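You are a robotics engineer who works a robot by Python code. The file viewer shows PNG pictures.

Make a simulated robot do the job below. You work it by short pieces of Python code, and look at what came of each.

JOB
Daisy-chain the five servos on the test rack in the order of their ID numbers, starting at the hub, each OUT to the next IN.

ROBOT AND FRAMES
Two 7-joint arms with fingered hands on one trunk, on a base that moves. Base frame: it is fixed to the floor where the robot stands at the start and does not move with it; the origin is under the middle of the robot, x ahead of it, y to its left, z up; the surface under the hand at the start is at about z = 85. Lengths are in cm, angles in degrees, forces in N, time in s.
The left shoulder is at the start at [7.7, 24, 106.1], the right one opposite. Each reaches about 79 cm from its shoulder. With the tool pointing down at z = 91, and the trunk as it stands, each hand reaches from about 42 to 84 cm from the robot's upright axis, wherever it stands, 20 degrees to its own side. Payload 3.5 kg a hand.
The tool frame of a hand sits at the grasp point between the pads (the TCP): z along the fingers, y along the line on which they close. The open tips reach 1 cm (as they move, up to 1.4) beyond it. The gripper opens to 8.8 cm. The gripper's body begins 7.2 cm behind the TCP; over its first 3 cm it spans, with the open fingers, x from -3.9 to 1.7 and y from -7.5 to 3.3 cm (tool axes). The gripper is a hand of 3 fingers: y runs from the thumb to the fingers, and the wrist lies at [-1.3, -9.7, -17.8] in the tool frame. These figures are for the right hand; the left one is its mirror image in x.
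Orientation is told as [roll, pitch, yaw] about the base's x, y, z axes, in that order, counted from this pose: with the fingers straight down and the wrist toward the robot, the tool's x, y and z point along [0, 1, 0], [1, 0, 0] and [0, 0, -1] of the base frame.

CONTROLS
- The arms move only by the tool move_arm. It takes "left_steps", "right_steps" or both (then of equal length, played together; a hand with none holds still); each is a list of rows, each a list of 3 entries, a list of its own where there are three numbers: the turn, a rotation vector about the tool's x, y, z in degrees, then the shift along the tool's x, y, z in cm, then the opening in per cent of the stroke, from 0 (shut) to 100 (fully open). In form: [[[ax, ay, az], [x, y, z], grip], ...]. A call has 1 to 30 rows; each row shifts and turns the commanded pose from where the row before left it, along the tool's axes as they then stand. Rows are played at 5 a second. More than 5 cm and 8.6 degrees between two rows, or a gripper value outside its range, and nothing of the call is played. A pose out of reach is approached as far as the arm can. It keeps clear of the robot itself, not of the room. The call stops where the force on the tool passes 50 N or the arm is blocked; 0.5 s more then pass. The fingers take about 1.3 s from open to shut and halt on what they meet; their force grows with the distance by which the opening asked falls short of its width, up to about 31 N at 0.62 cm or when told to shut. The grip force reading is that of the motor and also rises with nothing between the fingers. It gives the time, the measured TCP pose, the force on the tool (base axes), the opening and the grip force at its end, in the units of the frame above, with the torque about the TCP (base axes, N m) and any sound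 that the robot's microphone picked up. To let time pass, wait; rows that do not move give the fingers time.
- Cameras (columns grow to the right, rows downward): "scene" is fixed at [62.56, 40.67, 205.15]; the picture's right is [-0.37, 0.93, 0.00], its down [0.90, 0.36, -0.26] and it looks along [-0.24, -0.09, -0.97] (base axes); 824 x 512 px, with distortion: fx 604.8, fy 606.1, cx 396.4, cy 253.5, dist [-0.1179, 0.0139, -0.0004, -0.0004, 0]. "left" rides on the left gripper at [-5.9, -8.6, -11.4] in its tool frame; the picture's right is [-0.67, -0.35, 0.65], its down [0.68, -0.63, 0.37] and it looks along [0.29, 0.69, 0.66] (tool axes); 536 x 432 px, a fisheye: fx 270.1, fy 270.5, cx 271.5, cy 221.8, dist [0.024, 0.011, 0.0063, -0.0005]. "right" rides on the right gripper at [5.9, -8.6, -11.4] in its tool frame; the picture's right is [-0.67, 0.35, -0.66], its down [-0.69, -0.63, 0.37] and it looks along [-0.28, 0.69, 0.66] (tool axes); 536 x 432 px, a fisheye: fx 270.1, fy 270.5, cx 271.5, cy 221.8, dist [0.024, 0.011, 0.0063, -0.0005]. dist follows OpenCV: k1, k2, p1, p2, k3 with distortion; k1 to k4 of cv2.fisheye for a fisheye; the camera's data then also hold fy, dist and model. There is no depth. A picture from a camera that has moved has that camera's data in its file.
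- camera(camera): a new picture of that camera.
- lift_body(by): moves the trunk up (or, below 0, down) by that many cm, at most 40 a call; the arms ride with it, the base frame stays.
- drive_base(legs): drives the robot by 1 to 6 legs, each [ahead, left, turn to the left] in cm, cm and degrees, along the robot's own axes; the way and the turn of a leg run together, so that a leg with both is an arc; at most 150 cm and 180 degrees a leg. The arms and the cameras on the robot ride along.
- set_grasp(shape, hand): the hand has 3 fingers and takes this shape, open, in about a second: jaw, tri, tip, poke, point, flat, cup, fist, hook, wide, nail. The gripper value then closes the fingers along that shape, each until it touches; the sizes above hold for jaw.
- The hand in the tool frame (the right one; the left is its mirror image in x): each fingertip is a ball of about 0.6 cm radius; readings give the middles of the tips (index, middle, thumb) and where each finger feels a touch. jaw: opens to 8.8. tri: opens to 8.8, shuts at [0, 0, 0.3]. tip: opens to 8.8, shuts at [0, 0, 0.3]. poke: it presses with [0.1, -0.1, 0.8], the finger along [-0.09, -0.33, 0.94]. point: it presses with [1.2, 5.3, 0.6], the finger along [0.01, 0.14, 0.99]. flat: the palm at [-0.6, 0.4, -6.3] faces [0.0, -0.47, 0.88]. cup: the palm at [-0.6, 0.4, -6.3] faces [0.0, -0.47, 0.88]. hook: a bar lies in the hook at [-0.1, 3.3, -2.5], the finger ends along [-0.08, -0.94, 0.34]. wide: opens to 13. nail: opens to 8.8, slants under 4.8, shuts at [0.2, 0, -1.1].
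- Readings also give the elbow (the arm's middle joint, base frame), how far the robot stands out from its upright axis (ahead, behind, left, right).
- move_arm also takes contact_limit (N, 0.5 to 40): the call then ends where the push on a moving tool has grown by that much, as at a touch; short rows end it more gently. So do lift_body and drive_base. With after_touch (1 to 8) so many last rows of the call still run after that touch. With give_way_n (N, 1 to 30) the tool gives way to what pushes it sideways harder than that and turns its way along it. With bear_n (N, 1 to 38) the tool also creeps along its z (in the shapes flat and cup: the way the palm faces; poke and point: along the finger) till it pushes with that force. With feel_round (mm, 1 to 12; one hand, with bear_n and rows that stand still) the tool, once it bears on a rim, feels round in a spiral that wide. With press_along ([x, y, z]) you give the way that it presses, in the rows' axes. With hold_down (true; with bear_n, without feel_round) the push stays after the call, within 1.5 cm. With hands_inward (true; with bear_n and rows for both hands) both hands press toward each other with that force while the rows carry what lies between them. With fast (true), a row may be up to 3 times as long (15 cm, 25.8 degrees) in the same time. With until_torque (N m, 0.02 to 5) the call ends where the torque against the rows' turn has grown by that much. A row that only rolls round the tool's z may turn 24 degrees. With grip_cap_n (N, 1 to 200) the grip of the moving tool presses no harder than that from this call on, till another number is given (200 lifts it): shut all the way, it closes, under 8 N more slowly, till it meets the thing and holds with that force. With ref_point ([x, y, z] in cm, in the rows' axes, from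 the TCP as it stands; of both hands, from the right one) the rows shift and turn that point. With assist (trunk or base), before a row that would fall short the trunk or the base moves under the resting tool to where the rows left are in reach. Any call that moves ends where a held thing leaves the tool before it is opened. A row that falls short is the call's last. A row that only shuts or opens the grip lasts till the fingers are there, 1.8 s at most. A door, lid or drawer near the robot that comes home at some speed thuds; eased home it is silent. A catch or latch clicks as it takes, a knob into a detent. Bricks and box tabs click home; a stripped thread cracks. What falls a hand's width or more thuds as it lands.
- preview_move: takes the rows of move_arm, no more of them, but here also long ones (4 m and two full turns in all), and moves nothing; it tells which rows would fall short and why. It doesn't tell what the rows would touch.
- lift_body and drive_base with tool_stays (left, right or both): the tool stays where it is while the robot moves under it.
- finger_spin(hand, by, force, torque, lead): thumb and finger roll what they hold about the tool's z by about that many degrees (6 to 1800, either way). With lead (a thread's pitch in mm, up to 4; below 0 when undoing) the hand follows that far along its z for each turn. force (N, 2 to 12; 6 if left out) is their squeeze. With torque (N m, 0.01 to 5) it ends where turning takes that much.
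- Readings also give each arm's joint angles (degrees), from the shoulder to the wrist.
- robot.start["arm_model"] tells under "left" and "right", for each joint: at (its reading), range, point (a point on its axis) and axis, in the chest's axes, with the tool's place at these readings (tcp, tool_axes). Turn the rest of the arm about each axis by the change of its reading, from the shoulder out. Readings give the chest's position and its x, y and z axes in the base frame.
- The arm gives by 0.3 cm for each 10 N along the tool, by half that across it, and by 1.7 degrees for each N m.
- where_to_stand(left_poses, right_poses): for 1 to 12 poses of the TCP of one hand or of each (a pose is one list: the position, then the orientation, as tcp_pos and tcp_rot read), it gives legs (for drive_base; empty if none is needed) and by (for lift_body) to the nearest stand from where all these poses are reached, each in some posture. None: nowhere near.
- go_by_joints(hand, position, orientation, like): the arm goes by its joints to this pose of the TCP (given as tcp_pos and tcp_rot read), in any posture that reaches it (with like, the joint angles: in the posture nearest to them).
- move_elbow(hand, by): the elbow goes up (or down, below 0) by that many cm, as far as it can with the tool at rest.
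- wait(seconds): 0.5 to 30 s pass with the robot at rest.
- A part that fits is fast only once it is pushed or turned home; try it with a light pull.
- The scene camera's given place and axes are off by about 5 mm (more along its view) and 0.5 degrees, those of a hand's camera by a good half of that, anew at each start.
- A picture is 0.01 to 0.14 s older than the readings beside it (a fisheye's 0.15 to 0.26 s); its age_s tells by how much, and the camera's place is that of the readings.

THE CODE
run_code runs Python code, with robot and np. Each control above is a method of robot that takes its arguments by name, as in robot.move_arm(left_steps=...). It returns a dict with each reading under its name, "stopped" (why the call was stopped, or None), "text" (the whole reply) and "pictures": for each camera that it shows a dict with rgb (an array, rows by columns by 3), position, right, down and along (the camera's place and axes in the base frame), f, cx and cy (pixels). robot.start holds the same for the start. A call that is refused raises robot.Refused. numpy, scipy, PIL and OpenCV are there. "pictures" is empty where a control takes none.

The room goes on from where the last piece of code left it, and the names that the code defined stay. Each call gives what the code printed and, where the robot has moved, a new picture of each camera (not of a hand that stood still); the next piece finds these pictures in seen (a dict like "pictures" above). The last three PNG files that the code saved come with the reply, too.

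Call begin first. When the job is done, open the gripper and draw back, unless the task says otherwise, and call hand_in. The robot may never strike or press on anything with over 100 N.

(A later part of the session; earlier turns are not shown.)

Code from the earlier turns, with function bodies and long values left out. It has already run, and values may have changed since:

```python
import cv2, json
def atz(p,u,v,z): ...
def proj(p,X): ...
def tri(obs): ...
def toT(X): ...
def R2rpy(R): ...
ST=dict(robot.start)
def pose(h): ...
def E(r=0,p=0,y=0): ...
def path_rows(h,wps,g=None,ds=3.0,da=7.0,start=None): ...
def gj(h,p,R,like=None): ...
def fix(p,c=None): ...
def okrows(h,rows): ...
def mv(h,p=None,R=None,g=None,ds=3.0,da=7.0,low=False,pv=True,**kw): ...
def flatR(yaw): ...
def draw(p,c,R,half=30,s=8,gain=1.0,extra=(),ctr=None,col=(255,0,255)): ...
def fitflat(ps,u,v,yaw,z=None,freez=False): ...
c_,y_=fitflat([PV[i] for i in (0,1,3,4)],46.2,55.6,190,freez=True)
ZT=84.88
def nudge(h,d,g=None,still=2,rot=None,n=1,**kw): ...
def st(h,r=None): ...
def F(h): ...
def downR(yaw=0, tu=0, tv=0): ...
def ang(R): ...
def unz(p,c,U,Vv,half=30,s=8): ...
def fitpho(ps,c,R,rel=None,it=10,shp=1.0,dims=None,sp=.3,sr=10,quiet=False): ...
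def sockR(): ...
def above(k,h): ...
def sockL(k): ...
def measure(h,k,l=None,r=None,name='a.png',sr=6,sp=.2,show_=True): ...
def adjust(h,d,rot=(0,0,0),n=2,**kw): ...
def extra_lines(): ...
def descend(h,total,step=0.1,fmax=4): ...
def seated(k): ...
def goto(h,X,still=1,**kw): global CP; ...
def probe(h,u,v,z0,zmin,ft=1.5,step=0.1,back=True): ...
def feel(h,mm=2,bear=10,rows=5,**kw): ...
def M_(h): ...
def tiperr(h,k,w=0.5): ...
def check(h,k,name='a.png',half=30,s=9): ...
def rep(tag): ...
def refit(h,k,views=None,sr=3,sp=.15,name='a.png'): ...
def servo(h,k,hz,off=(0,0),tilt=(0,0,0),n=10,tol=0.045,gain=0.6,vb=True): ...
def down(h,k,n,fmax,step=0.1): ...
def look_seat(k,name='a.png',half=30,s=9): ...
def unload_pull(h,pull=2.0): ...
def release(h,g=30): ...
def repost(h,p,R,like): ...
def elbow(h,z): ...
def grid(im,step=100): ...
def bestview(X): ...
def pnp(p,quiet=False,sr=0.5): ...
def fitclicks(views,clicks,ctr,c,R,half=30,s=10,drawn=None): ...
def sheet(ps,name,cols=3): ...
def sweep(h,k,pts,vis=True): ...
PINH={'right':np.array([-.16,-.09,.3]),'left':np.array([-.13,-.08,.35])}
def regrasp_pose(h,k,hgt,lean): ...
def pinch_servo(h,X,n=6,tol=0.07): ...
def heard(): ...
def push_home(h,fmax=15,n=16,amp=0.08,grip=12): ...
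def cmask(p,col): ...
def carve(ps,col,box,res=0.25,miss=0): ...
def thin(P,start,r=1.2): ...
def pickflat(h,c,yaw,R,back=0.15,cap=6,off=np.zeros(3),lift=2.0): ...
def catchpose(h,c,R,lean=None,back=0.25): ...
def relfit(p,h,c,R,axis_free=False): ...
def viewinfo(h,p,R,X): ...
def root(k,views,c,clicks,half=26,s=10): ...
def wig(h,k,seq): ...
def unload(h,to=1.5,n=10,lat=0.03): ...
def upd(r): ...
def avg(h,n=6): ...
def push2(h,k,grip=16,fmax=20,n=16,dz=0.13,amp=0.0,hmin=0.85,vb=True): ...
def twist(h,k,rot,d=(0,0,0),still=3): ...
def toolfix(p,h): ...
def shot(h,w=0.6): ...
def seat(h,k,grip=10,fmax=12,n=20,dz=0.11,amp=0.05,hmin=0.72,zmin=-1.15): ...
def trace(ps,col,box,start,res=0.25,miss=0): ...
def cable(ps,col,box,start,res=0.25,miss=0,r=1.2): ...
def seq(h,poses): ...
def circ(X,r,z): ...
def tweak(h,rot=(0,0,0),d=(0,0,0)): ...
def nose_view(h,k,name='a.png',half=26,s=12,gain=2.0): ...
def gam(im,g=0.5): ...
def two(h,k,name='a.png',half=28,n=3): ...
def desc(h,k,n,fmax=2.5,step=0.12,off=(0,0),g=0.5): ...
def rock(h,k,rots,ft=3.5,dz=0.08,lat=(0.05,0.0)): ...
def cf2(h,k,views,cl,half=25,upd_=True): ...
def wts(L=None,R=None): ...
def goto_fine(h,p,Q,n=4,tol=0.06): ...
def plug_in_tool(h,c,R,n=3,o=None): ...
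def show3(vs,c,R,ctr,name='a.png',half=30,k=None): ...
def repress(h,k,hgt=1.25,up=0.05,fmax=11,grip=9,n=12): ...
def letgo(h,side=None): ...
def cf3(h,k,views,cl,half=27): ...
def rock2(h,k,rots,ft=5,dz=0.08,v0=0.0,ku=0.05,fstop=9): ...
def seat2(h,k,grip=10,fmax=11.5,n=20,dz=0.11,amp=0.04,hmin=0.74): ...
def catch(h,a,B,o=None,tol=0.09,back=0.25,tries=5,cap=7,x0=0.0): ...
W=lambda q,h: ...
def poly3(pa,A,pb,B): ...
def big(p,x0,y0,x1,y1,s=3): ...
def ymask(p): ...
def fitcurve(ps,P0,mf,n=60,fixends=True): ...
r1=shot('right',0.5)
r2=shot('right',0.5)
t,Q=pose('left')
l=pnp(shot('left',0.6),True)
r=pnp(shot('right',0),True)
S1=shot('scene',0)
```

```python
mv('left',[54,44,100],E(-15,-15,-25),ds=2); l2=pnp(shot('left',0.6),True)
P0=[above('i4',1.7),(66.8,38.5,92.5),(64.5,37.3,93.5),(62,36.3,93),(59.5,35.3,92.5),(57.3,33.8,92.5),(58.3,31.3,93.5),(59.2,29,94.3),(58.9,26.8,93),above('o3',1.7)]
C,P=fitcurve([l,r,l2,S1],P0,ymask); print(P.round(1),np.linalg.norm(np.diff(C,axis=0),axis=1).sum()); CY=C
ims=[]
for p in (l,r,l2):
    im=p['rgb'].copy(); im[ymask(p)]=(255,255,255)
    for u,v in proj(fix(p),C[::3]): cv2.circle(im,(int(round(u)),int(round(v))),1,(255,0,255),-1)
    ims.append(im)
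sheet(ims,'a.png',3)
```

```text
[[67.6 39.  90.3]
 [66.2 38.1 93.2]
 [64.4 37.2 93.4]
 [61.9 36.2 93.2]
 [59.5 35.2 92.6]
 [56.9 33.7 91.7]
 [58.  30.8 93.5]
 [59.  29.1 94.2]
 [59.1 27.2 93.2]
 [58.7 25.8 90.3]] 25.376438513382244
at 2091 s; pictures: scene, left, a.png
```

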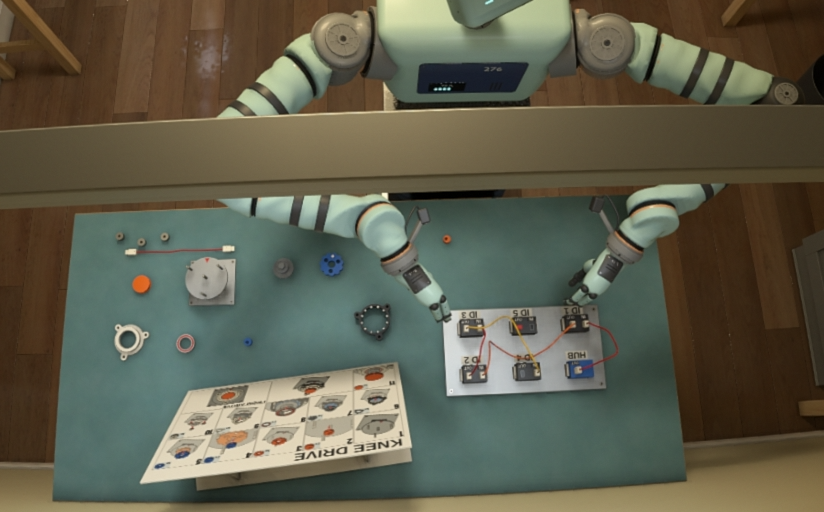

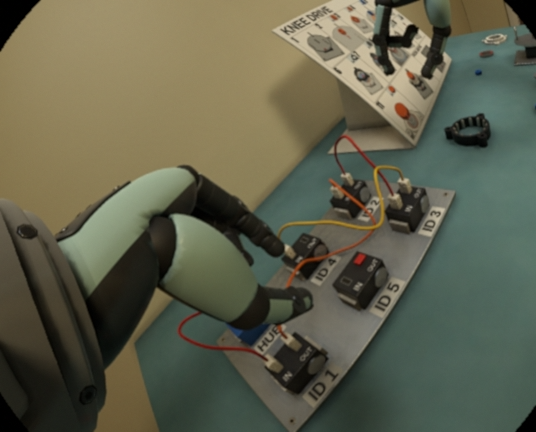

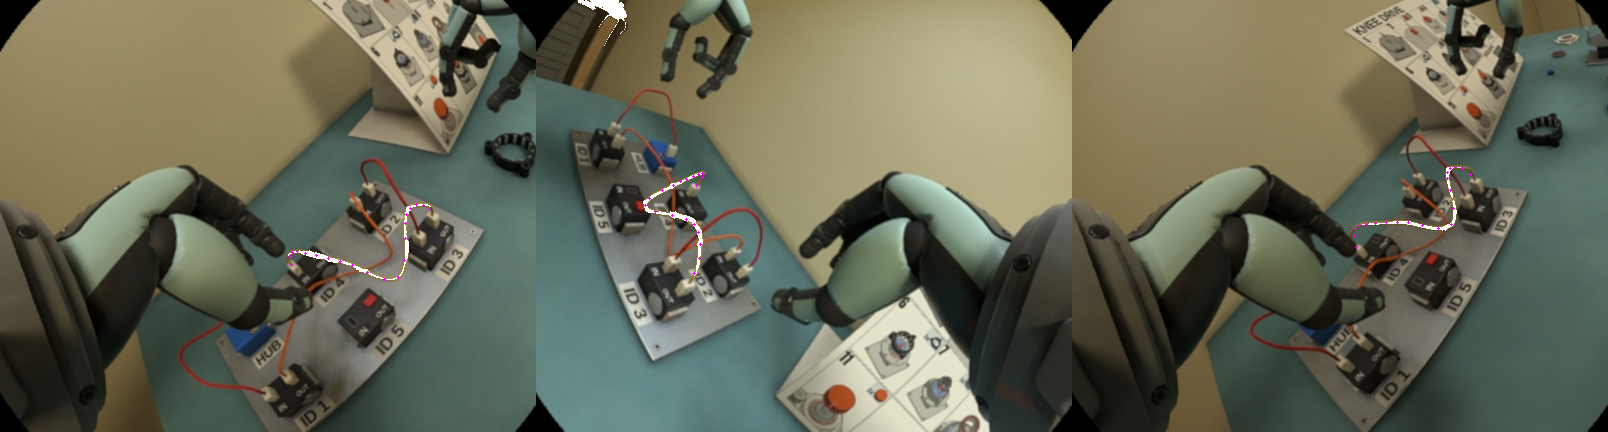

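```python
mv('left',[50,48,102],E(-15,0,-10),ds=2.5)
W_=[([50,10,104],E(10,-10,10)),([44,-15,106],E(0,0,0)),([41,-36,102],E(0,0,0)),([39.7,-42.4,92],E(-5,0,0)),([39.7,-42.4,86],E(-5,0,0))]
print(seq('right',W_))
for p_,R_ in W_[:3]: mv('right',p_,R_); print(ST['right_joint angles'],toT(ST['right_elbow']),ST['stands out'])
r=shot('right',0.6); S1=shot('scene',0)
sheet([big(S1,90,210,270,330,5)],'a.png',1)
```

```text
(True, 'every row is in reach')
[92.9, 88.5, -78.0, 141.6, 71.7, -64.0, 101.6] [ 26.85 -22.75 123.98] [47.9, 24.5, 58.3, 56.2]
[92.2, 127.7, -81.9, 131.2, 107.8, -59.7, 45.4] [  7.01 -24.94 125.84] [47.9, 24.5, 58.3, 58.5]
[99.8, 130.7, -106.7, 94.5, 134.9, -53.9, -12.8] [  5.51 -25.02 124.05] [47.9, 24.5, 58.2, 69.1]
at 2099 s; pictures: scene, right, left, a.png
```

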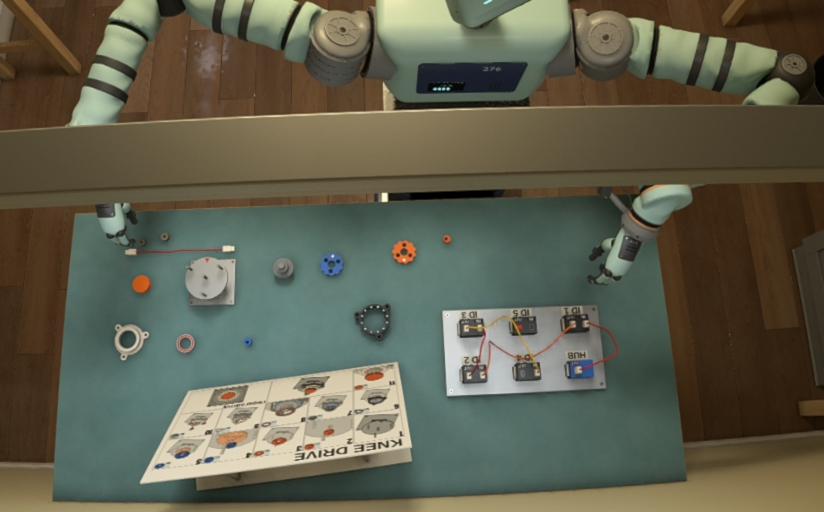

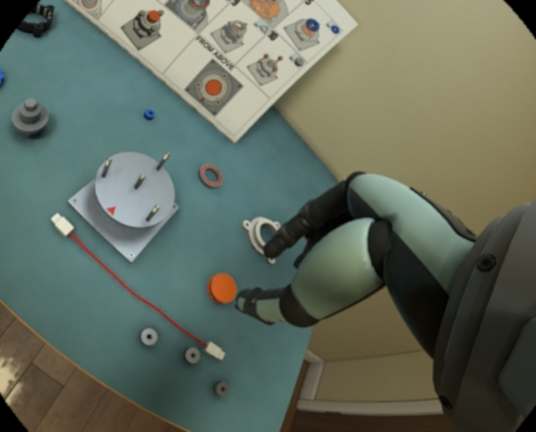

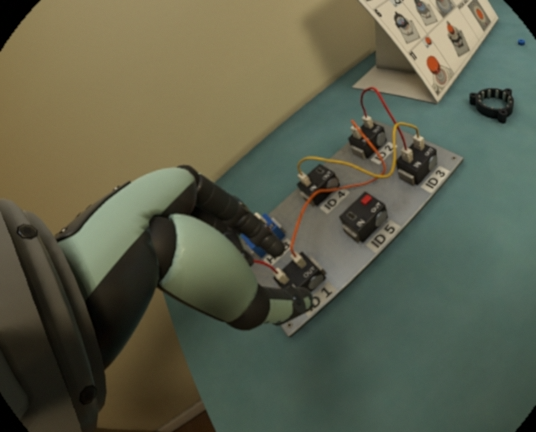

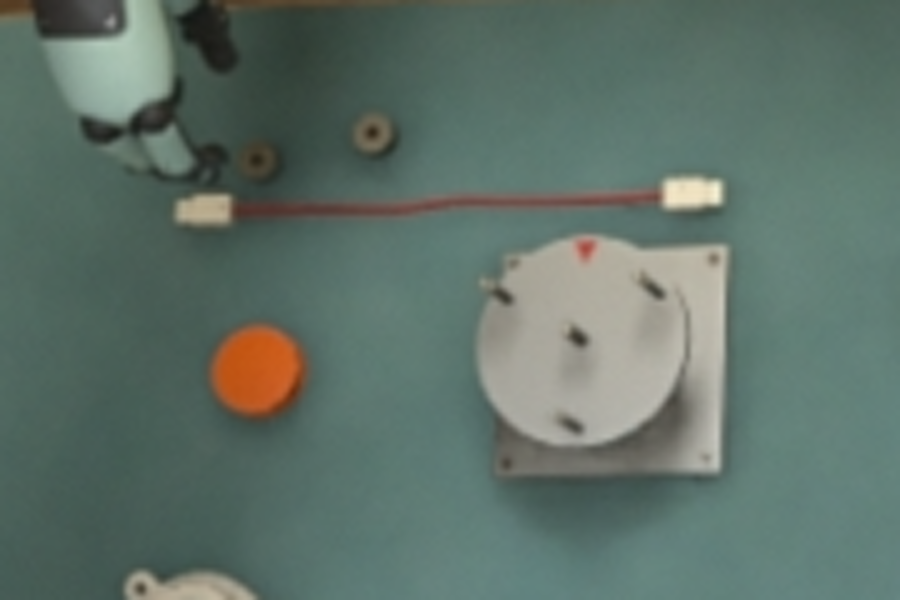

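```python
r0=r
mv('right',[43,-43,96],E(-5,0,0)); r1=shot('right',0.6)
X=atz(fix(r0),215,351,ZT+.4); cR,yR=fitflat([r0,r1],X[0],X[1],-90); print(cR,yR)
X=atz(fix(r0),63,224,ZT+.4); cL,yL=fitflat([r0],X[0],X[1],90); print(cL,yL)
sheet([draw(p,cR,flatR(yR),half=60,s=6,gain=1.2) for p in (r0,r1)],'a.png',2)
```

```text
[ 40.47 -43.24  85.28] -89.25532585547062
[ 40.22 -22.72  85.28] 91.02769456365132
at 2101 s; pictures: scene, right, a.png
```

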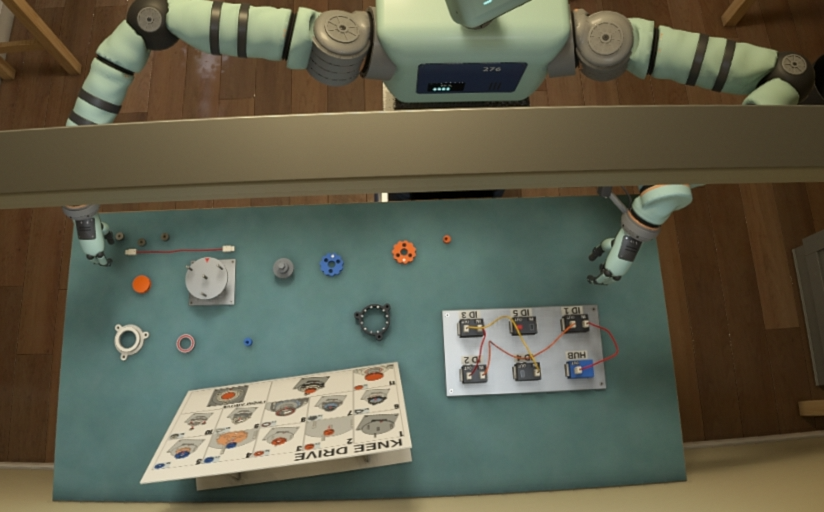

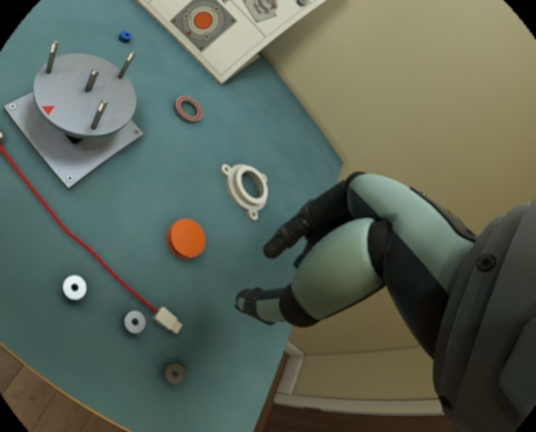

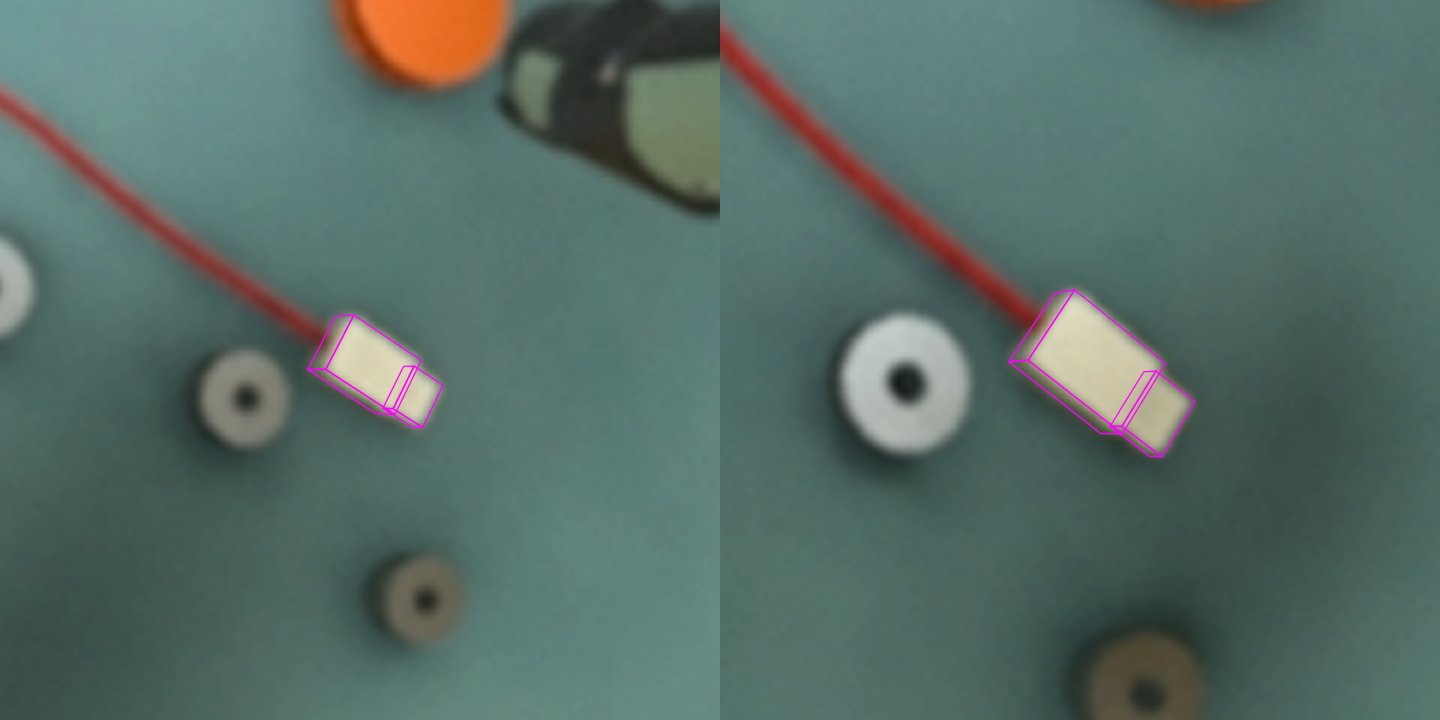

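```python
for a_,b_ in (((246,398),(907,383)),((426,600),(1148,694))):
    X,e=tri([unz(r0,cR,*a_,60,6),unz(r1,cR,*b_,60,6)]); print(X,X-cR,e)
print(tri([(fix(r0),149,337),(fix(r1),74,288)])[0], tri([(fix(r0),166,156),(fix(r1),131,54)])[0], tri([(fix(r0),111,210),(fix(r1),48,109)])[0])
SP0=shot('scene',0)
```

```text
[ 38.48 -41.17  86.01] [-1.99  2.08  0.73] [array([ 0.1, -0.1]), array([-0.1,  0.1])]
[ 37.02 -46.17  86.06] [-3.45 -2.93  0.78] [array([ 0. , -0.1]), array([-0. ,  0.1])]
[ 37.33 -36.19  86.15] [ 50.61 -25.57  92.16] [ 43.56 -25.54  89.14]
at 2101 s; pictures: none, as the robot has not moved
```

```python
Rp=E(0,0,yR+90+3)
mv('right',[cR[0],cR[1]-0.2,89],Rp,g=24,ds=1.5)
r2=shot('right',0.6); c_,y_=fitflat([r1],cR[0],cR[1],yR); print(c_,y_)
sheet([draw(r2,cR,flatR(yR),half=50,s=6,gain=1.2)],'b.png',1)
print(ST['right_joint angles'],toT(ST['right_elbow']))
```

```text
Traceback (most recent call last):
  File "code321", line 2, in <module>
    mv('right',[cR[0],cR[1]-0.2,89],Rp,g=24,ds=1.5)
    ~~^^^^^^^^^^^^^^^^^^^^^^^^^^^^^^^^^^^^^^^^^^^^^
  File "code28", line 10, in mv
    if not ok: raise RuntimeError('preview: '+t)
               ^^^^^^^^^^^^^^^^^^^^^^^^^^^^^^^^^
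RuntimeError: preview: right hand would fall short: row 3, 4, 5 (row 3: joint 3, 5 at its end (1 is at the shoulder); short by 0.9 cm and 1.0 degrees; another posture of the arm reaches the last pose; with assist the robot looks for a place from which the rows are in reach)
at 2101 s; pictures: scene
```

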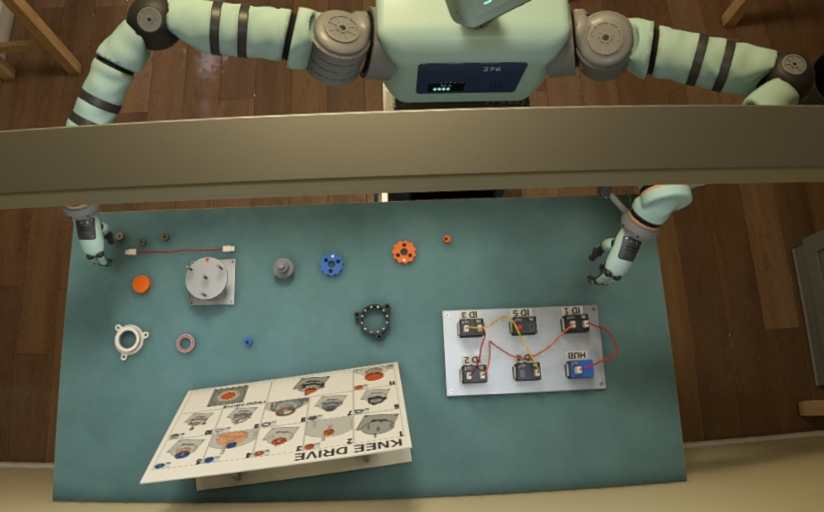

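```python
print(ST['right_joint angles'],toT(ST['right_elbow']))
elbow('right',toT(ST['right_elbow'])[2]-12)
print(seq('right',[([cR[0],cR[1]-0.2,89],Rp),([cR[0],cR[1]-0.2,85.8],Rp)]))
print(okrows('right',path_rows('right',[(np.array([cR[0],cR[1]-0.2,89]),Rp),(np.array([cR[0],cR[1]-0.2,85.8]),Rp)],None,1,7)))
```

```text
[104.0, 118.2, -126.6, 75.3, 150.7, -42.7, -39.2] [ 11.53 -26.06 123.27]
right elbow [ 10.73 -26.3  120.57] [128.9, 122.7, -141.8, 74.2, 138.1, -48.8, -30.7] None
(False, 'right hand would fall short: row 2, 3 (row 2: joint 3, 5 at its end (1 is at the shoulder); short by 3.7 cm and 3.0 degrees; another posture of the arm reaches the last pose; with assist the robot looks for a place from which the rows are in reach)')
(False, 'right hand would fall short: row 5, 6, 7, 8, 9, 10, 11, 12 (row 5: joint 3, 5 at its end (1 is at the shoulder); short by 1.1 cm and 1.0 degrees; another posture of the arm reaches the last pose; with assist the robot looks for a place from which the rows are in reach)')
at 2102 s; pictures: scene
```

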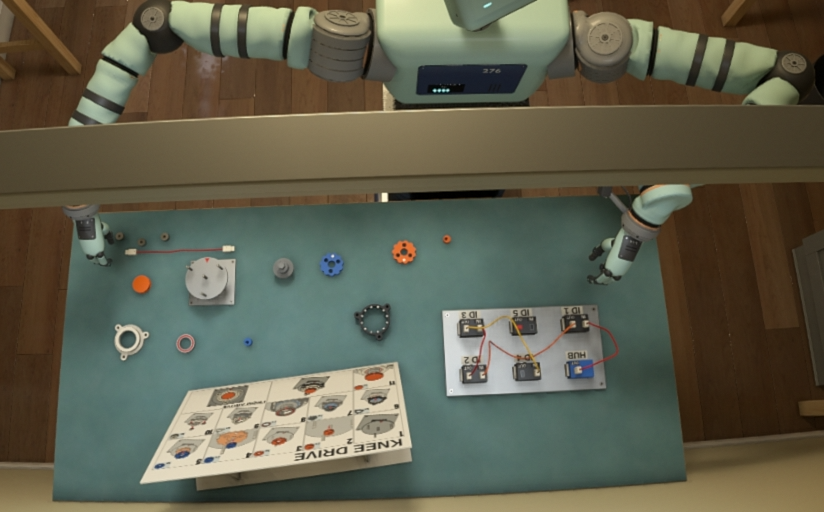

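```python
print(seq('right',[([42,-40,106],E(-5,0,0))]))
mv('right',[42,-40,106],E(-5,0,0))
print(ST['right_joint angles'],toT(ST['right_elbow']))
try:
    gj('right',[42,-40,106],E(0,0,0),like=[45,70,-30,95,140,-60,-20])
except Exception as e: print(e)
print(ST['right_joint angles'],toT(ST['right_elbow']),pose('right')[0])
print(okrows('right',path_rows('right',[(np.array([cR[0],cR[1]-0.2,89]),Rp),(np.array([cR[0],cR[1]-0.2,85.8]),Rp)],None,1.5,7)))
```

```text
(True, 'every row is in reach')
[125.6, 129.1, -116.0, 82.9, 126.9, -71.0, -8.2] [  7.06 -25.95 120.77]
[80.1, 124.8, -89.7, 79.8, 152.0, -60.4, -22.3] [  8.47 -24.76 126.16] [ 41.93 -39.9  106.  ]
(False, 'right hand would fall short: row 11, 12, 13, 14, 15 (row 11: joint 1, 2, 3 at its end (1 is at the shoulder); short by 1.4 cm and 0.0 degrees; another posture of the arm reaches the last pose; with assist the robot looks for a place from which the rows are in reach)')
at 2105 s; pictures: scene, right
```

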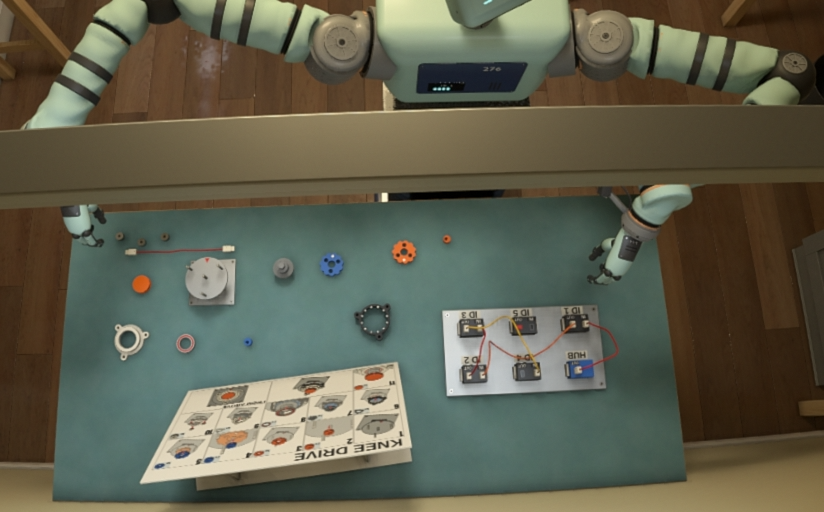

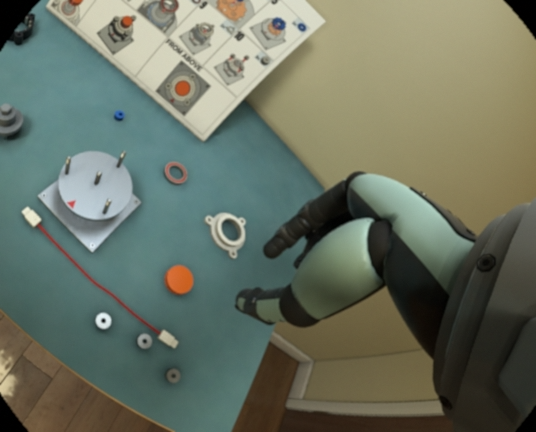

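```python
r=upd(robot.drive_base(legs=[[0,-25,0]],tool_stays='right')); print(r['stopped']); print([l_ for l_ in r['text'].split('\n') if 'base' in l_.lower()][:3])
print(pose('left')[0],pose('right')[0],ST['right_joint angles'],toT(ST['right_elbow']),toT(ST['chest position']))
elbow('right',114)
print(okrows('right',path_rows('right',[(np.array([cR[0],cR[1]-0.2,89]),Rp),(np.array([cR[0],cR[1]-0.2,85.8]),Rp)],None,1.5,7)))
```

```text
None
[]
[ 49.94  22.86 101.85] [ 41.95 -39.83 105.98] [62.5, 136.5, -60.4, 134.1, 112.6, -43.1, 36.6] [  4.98 -46.17 131.31] [  7.53   1.58 114.95]
right elbow [  6.95 -50.48 114.16] [151.3, 139.5, -125.8, 133.8, 106.9, -91.1, 52.7] None
(True, 'every row is in reach')
at 2113 s; pictures: scene, left
```

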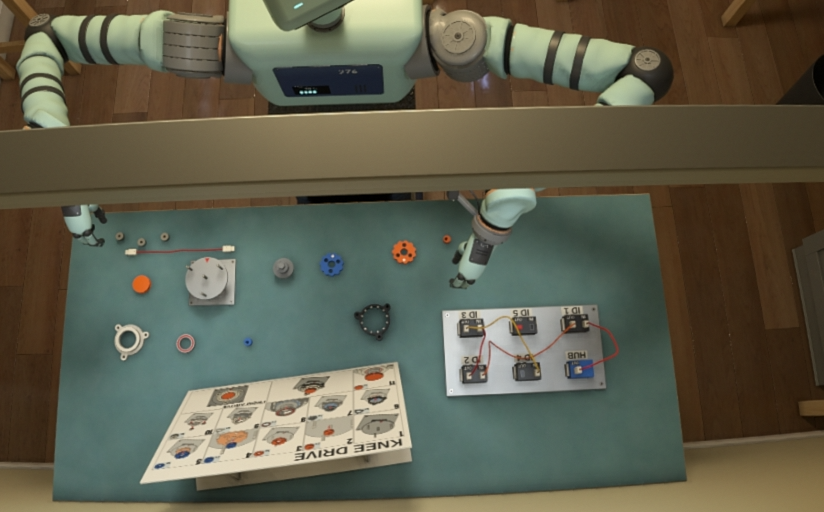

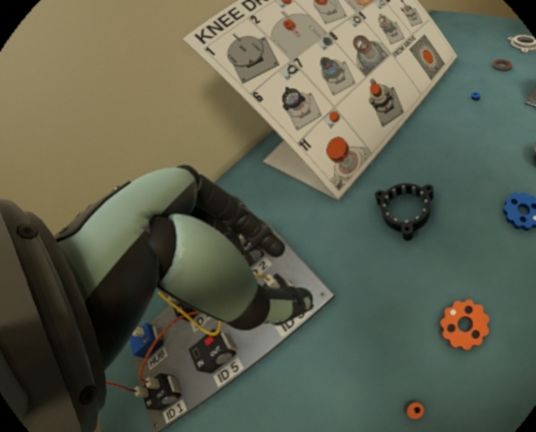

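```python
mv('right',[42,-43,95],Rp,g=24,ds=2)
r2=shot('right',0.6); cR2,yR2=fitflat([r2],cR[0],cR[1],yR); print(cR2,yR2)
mv('right',[cR2[0],cR2[1]-0.2,89],Rp,ds=1.5)
r3=shot('right',0.6)
sheet([draw(p,cR2,flatR(yR2),half=50,s=6,gain=1.2) for p in (r2,r3)],'b.png',2)
print(ST['right_joint angles'],toT(ST['right_elbow']))
```

```text
[ 40.48 -43.23  85.28] -89.01005202541225
[122.6, 132.7, -144.3, 127.3, 72.1, -36.8, 34.3] [  5.08 -50.61 118.94]
at 2117 s; pictures: scene, right, b.png
```

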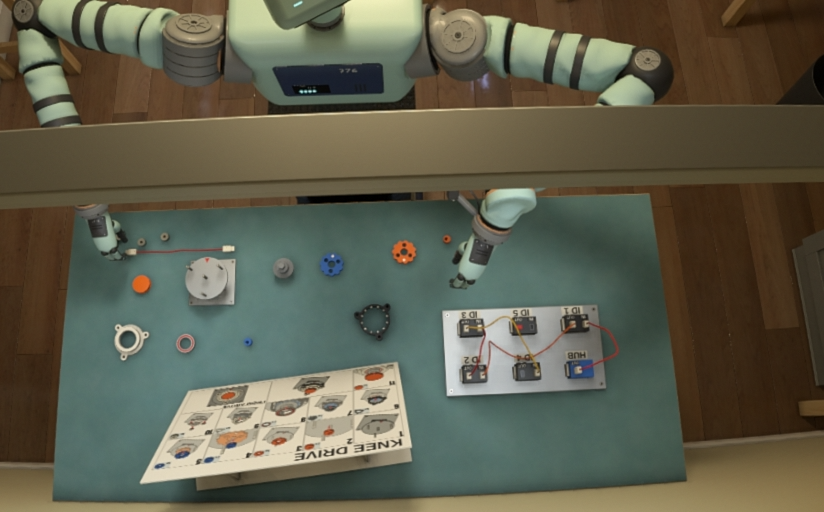

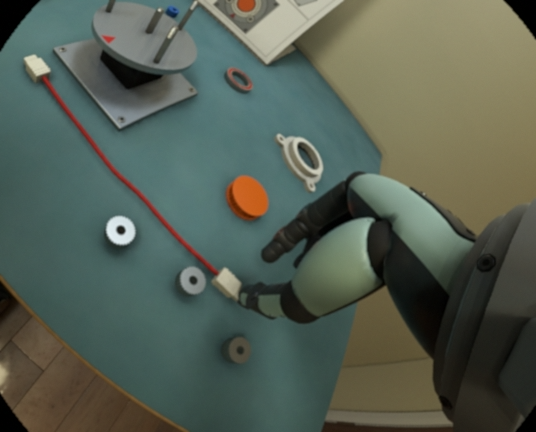

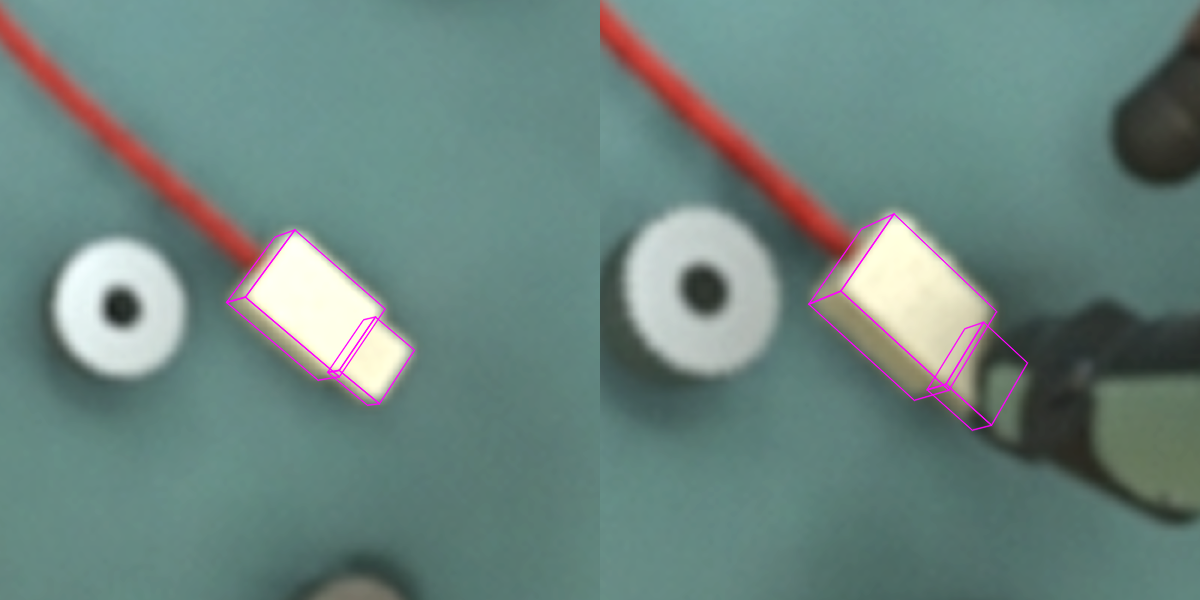

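```python
r=upd(robot.lift_body(by=-5,tool_stays='both')); print(r['stopped'],pose('right')[0],ST['right_joint angles'],toT(ST['right_elbow']))
ok,t_=okrows('right',path_rows('right',[(np.array([cR2[0],cR2[1]-0.2,85.6]),Rp)],None,0.5,7)); print(ok,t_)
if ok:
    pickflat('right',cR2,yR2,Rp,back=0.0,cap=6)
    r=shot('right',0.6); t,Q=toolfix(r,'right'); X=t+Q@PINH['right']
    sheet([draw(r,X,None,half=50,s=6,gain=1.3)],'a.png',1)
```

```text
None [ 40.44 -43.35  89.3 ] [115.9, 141.2, -123.7, 133.3, 88.9, -46.6, 27.0] [  3.17 -48.72 114.19]
True every row is in reach
pos err [0.04 0.16 0.19]
STOP stopped in row 9 (right hand): the force on the tool changed by as much as was asked; the commanded pose now lies on the row's line, as far along as the tool got
[ 40.58 -43.07  86.1 ] [0.1 0.2 3.6] F [ 0.19  0.68 -0.1 ] open 1.73 g 0.2 tips [-0.01  1.66  0.35  0.09 -1.74  0.27] []
[ 40.58 -43.06  86.12] [0.1 0.2 3.6] F [-0.06  0.03  0.47] open 0.39 g 6.3 tips [ 0.1   1.04  0.37 -0.04 -0.94  0.29] ['right_touch: [[0.1, 0.54, 0.49], -, [0.02, -0.66, 0.28]]']
[ 40.75 -42.93  88.13] [0.1 0.2 3.6] F [0.2  0.19 0.05] open 0.39 g 5.5 tips [ 0.1   1.04  0.37  0.08 -1.    0.32] ['right_touch: [[0.01, 0.67, 0.39], -, [0.12, -0.67, 0.39]]']
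at 2127 s; pictures: scene, right, a.png
```

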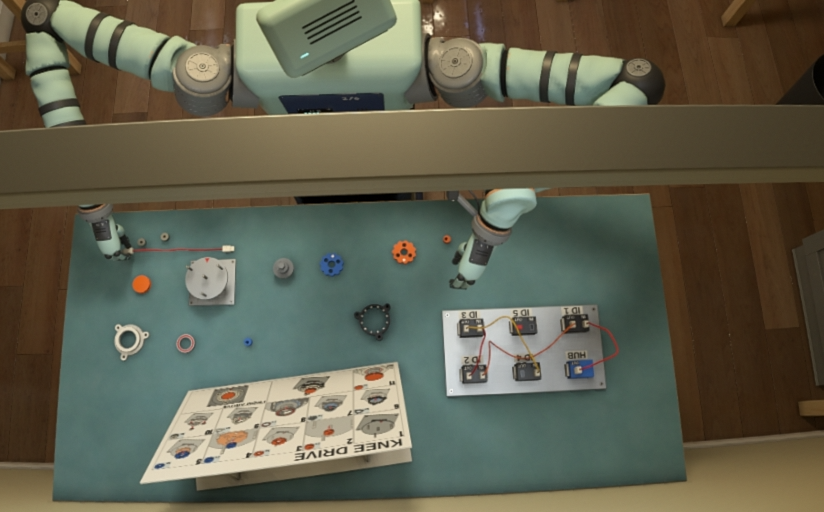

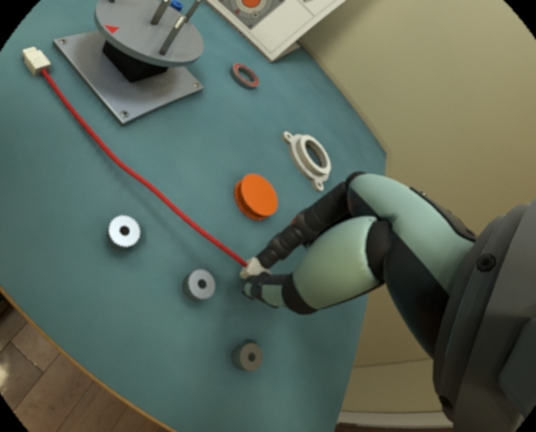

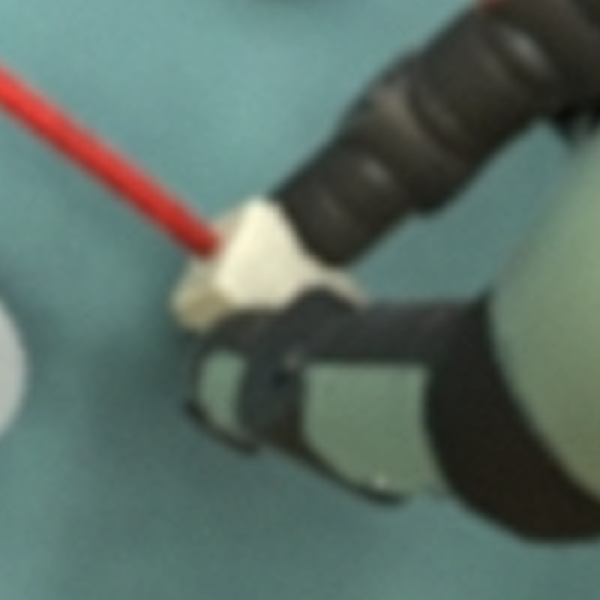

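```python
mv('right',[40.5,-40,96],E(-8,0,3),ds=1.5); print(ST['right_joint angles'],toT(ST['right_elbow']))
r=upd(robot.lift_body(by=5,tool_stays='both')); print(r['stopped'],pose('right')[0],ST['right_joint angles'],toT(ST['right_elbow']))
W_=[([40.5,-34,102],E(-15,0,0)),([40.5,-28,107.5],E(-20,0,0)),([41,-27,114],E(-25,0,0))]
print(seq('right',W_))
r=upd(robot.drive_base(legs=[[0,25,0]],tool_stays='right')); print(r['stopped'])
print(pose('left')[0],pose('right')[0],ST['right_joint angles'],toT(ST['right_elbow']),toT(ST['chest position']))
print(seq('right',W_))
```

```text
[139.1, 146.6, -121.2, 144.1, 94.1, -82.7, 45.8] [  4.1  -49.24 108.33]
None [ 40.39 -39.97  95.85] [142.2, 144.8, -141.1, 140.6, 77.5, -74.6, 46.0] [  3.42 -49.53 112.35]
(False, 'right hand would fall short: row 1, 2, 3, 4 (row 1: joint 2, 3, 4 at its end (1 is at the shoulder); short by 1.7 cm and 1.0 degrees; another posture of the arm reaches the last pose; with assist the robot looks for a place from which the rows are in reach)')
None
[ 50.16  47.1  101.86] [ 40.34 -40.75  95.81] [143.8, 140.8, -135.7, 87.4, 111.6, -64.3, -15.7] [  5.15 -25.98 113.57] [  7.65  25.82 114.73]
(True, 'every row is in reach')
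at 2136 s; pictures: scene, right, left
```

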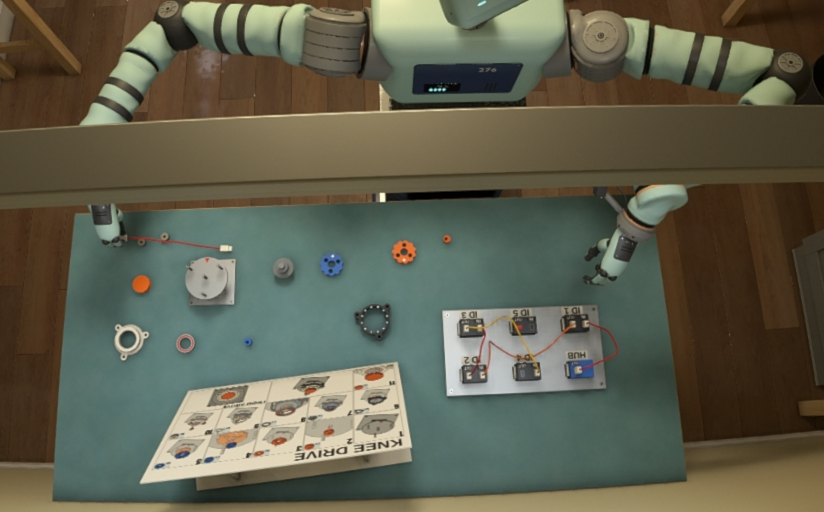

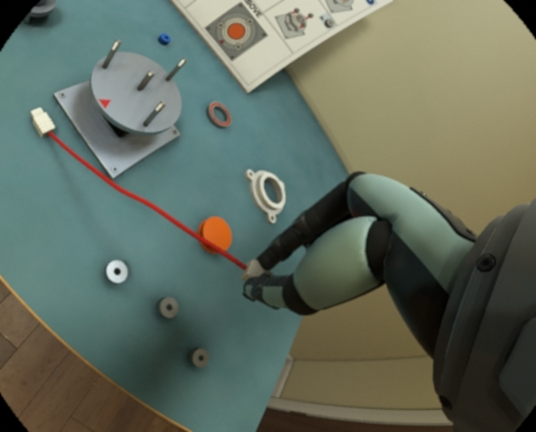

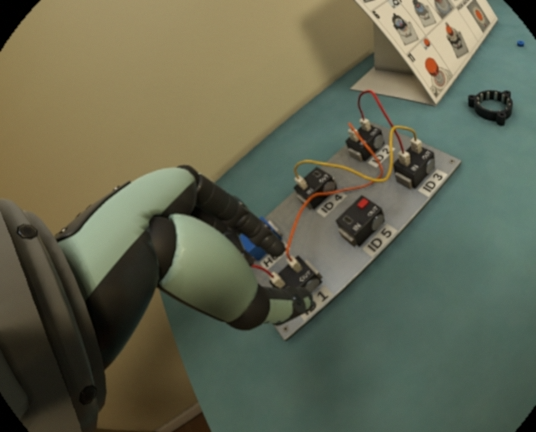

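```python
for p_,R_ in W_: mv('right',p_,R_,ds=1.5); print(ST['right_joint angles'],toT(ST['right_elbow']))
st('right')
W2=[([43,-22,117],E(-20,0,0)),([50,-10,117],E(-15,0,0)),([52,5,117],E(-20,0,0)),([51,20,116],E(-28,0,0)),([49,33,113],E(-35,0,0))]
print(okrows('right',path_rows('right',[(np.array(a,float),b) for a,b in W2],None,3,7)))
```

```text
[116.7, 138.5, -113.0, 112.4, 99.7, -60.0, 10.5] [  2.25 -25.38 119.89]
[112.3, 138.6, -97.3, 125.3, 100.1, -72.5, 27.0] [  2.14 -24.66 121.34]
[112.5, 134.3, -85.3, 125.4, 106.2, -86.8, 33.7] [  3.83 -25.42 122.56]
[ 41.06 -26.79 113.92] [-25.3  -0.3  -0.1] F [-0.68 -0.8   0.8 ] open 0.43 g 5.7 tips [ 0.03  0.93  0.4   0.04 -1.08  0.31] ['right_touch: [[0.14, 0.48, 0.4], -, [0.07, -0.7, 0.33]]']
(True, 'every row is in reach')
at 2142 s; pictures: scene, right
```

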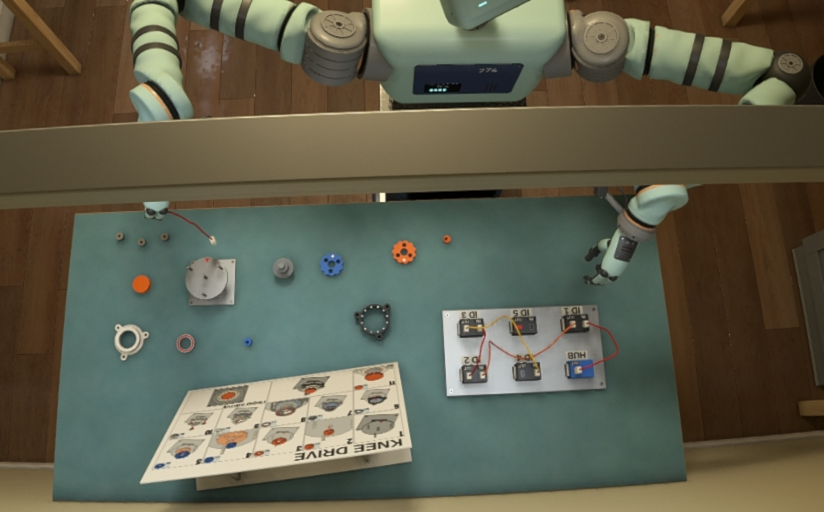

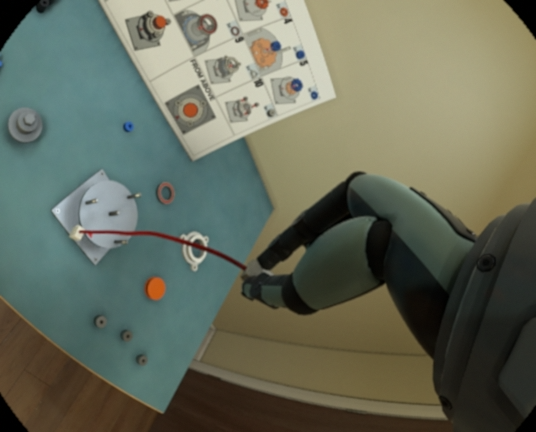

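```python
mv('left',[49,48,96.5],E(-30,0,0),ds=2)
for p_,R_ in W2: mv('right',p_,R_,ds=2); print(ST['right_joint angles'],toT(ST['right_elbow']))
st('right')
upd(robot.wait(seconds=4))
l=pnp(shot('left',0.6),True); r=pnp(shot('right',0),True)
```

```text
[111.0, 126.5, -76.5, 123.0, 116.8, -95.2, 44.0] [  7.25 -25.95 124.37]
[113.7, 103.5, -76.6, 123.3, 116.0, -101.1, 71.3] [ 18.92 -25.07 127.12]
[123.7, 73.9, -81.6, 120.1, 122.4, -118.2, 103.1] [ 31.26 -16.25 132.01]
[136.0, 42.7, -91.6, 106.9, 130.8, -122.3, 118.9] [ 36.06  -0.88 137.1 ]
[140.5, 13.5, -94.7, 81.3, 139.2, -126.7, 120.4] [ 35.05  14.43 134.81]
[ 49.24  33.05 113.1 ] [-34.9   0.3  -0.1] F [-0.58 -0.07  0.  ] open 0.43 g 6.1 tips [ 0.03  0.93  0.4   0.13 -1.23  0.29] ['right_touch: [[0.11, 0.63, 0.42], -, [0.14, -0.56, 0.24]]']
at 2160 s; pictures: scene, right, left
```

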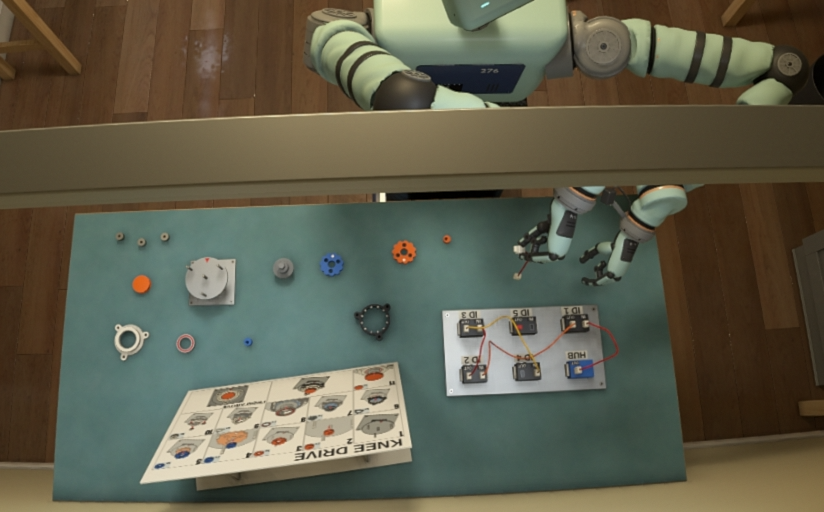

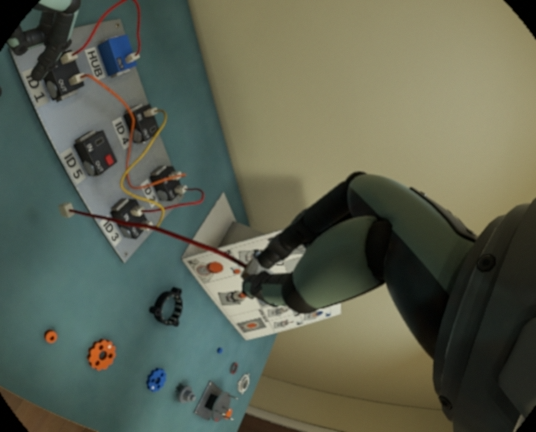

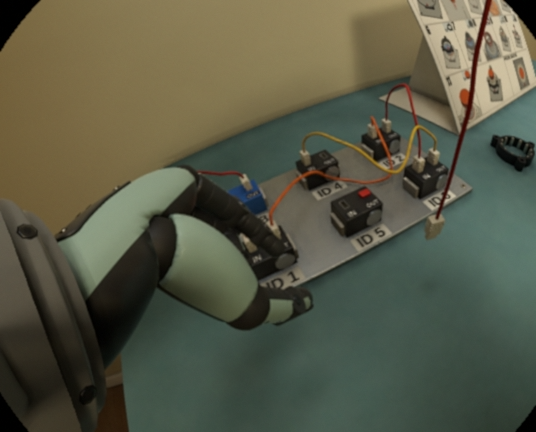

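```python
X,e=tri([(fix(l),434,226),(fix(r),67,210)]); print(X,e)
sheet([draw(p,X,None,half=25,s=12,gain=1.4) for p in (l,r)],'a.png',2)
```

```text
[49.44 35.65 92.16] [array([-0.4, -0.3]), array([-0.2,  0.4])]
at 2160 s; pictures: a.png
```

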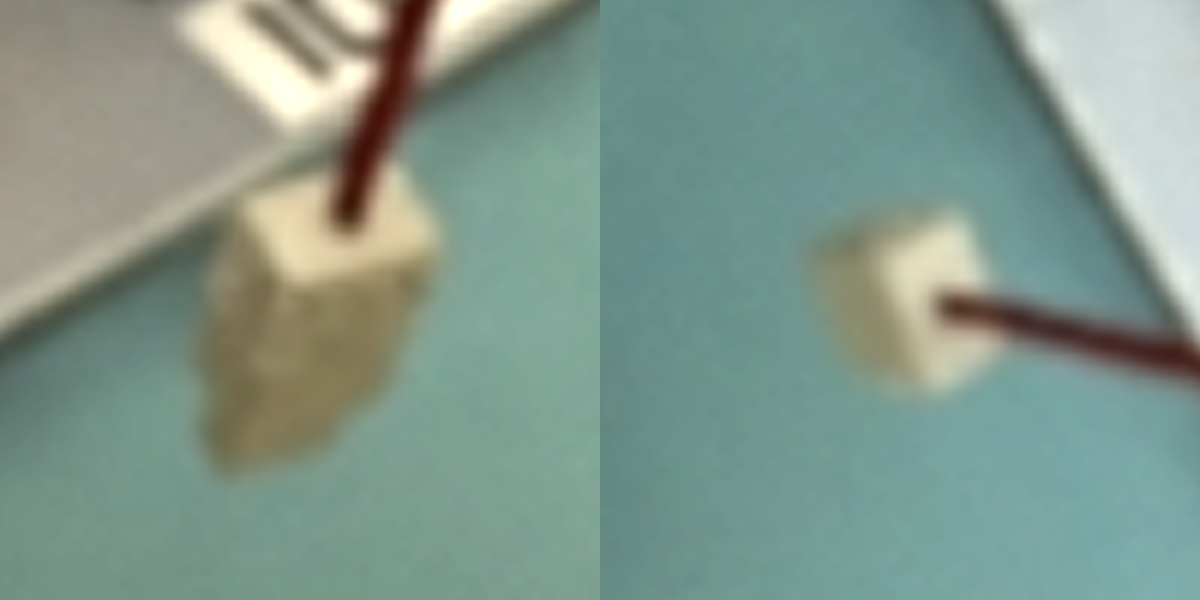

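```python
cA,RA=fitclicks([l,r],[{'E':(346,222),'B':(240,205),'C':(288,285),'D':(438,245),'A':(400,165),'nc':(232,478)},{'E':(948,305),'B':(955,210),'C':(875,243),'D':(935,395),'A':(1010,355)}],X,X,downR(-100),half=25,s=12)
print(cA,ang(RA))
c2,R2=fitpho([l,r],cA,RA,shp=0.5,sp=.15,sr=6,it=12,quiet=True); print(c2,ang(R2))
sheet([draw(p,c,R,half=25,s=9,gain=1.3,ctr=X) for c,R in((cA,RA),(c2,R2)) for p in (l,r)],'a.png',4)
p_,Q_=catchpose('left',c2,R2,lean=-26,back=.3); print(p_,R2rpy(Q_))
pre=p_+2.5*R2[:,0]; print(pre)
print(okrows('left',path_rows('left',[(np.array([51,42,96.]),E(-28,0,-50)),(pre+[0.5,2,1],Q_),(pre,Q_),(p_,Q_)],None,2,7)))
```

```text
click res [-0.3  0.  -0.3 -0.1 -0.3  0.5  0.8 -0.4 -0.3 -0.8 -0.1  0.1 -0.4 -0.1  0.2  0.5  0.5  0.5 -0.4 -0.2 -0.4  0.3]
[49.27 35.89 92.6 ] [   2.96   -4.1  -105.85]
[49.29 35.92 92.59] [   3.5    -1.51 -105.25]
[49.51 35.8  93.16] [ -22.5    -1.51 -105.25]
[51.91 35.15 93.32]
(True, 'every row is in reach')
at 2160 s; pictures: scene, a.png
```

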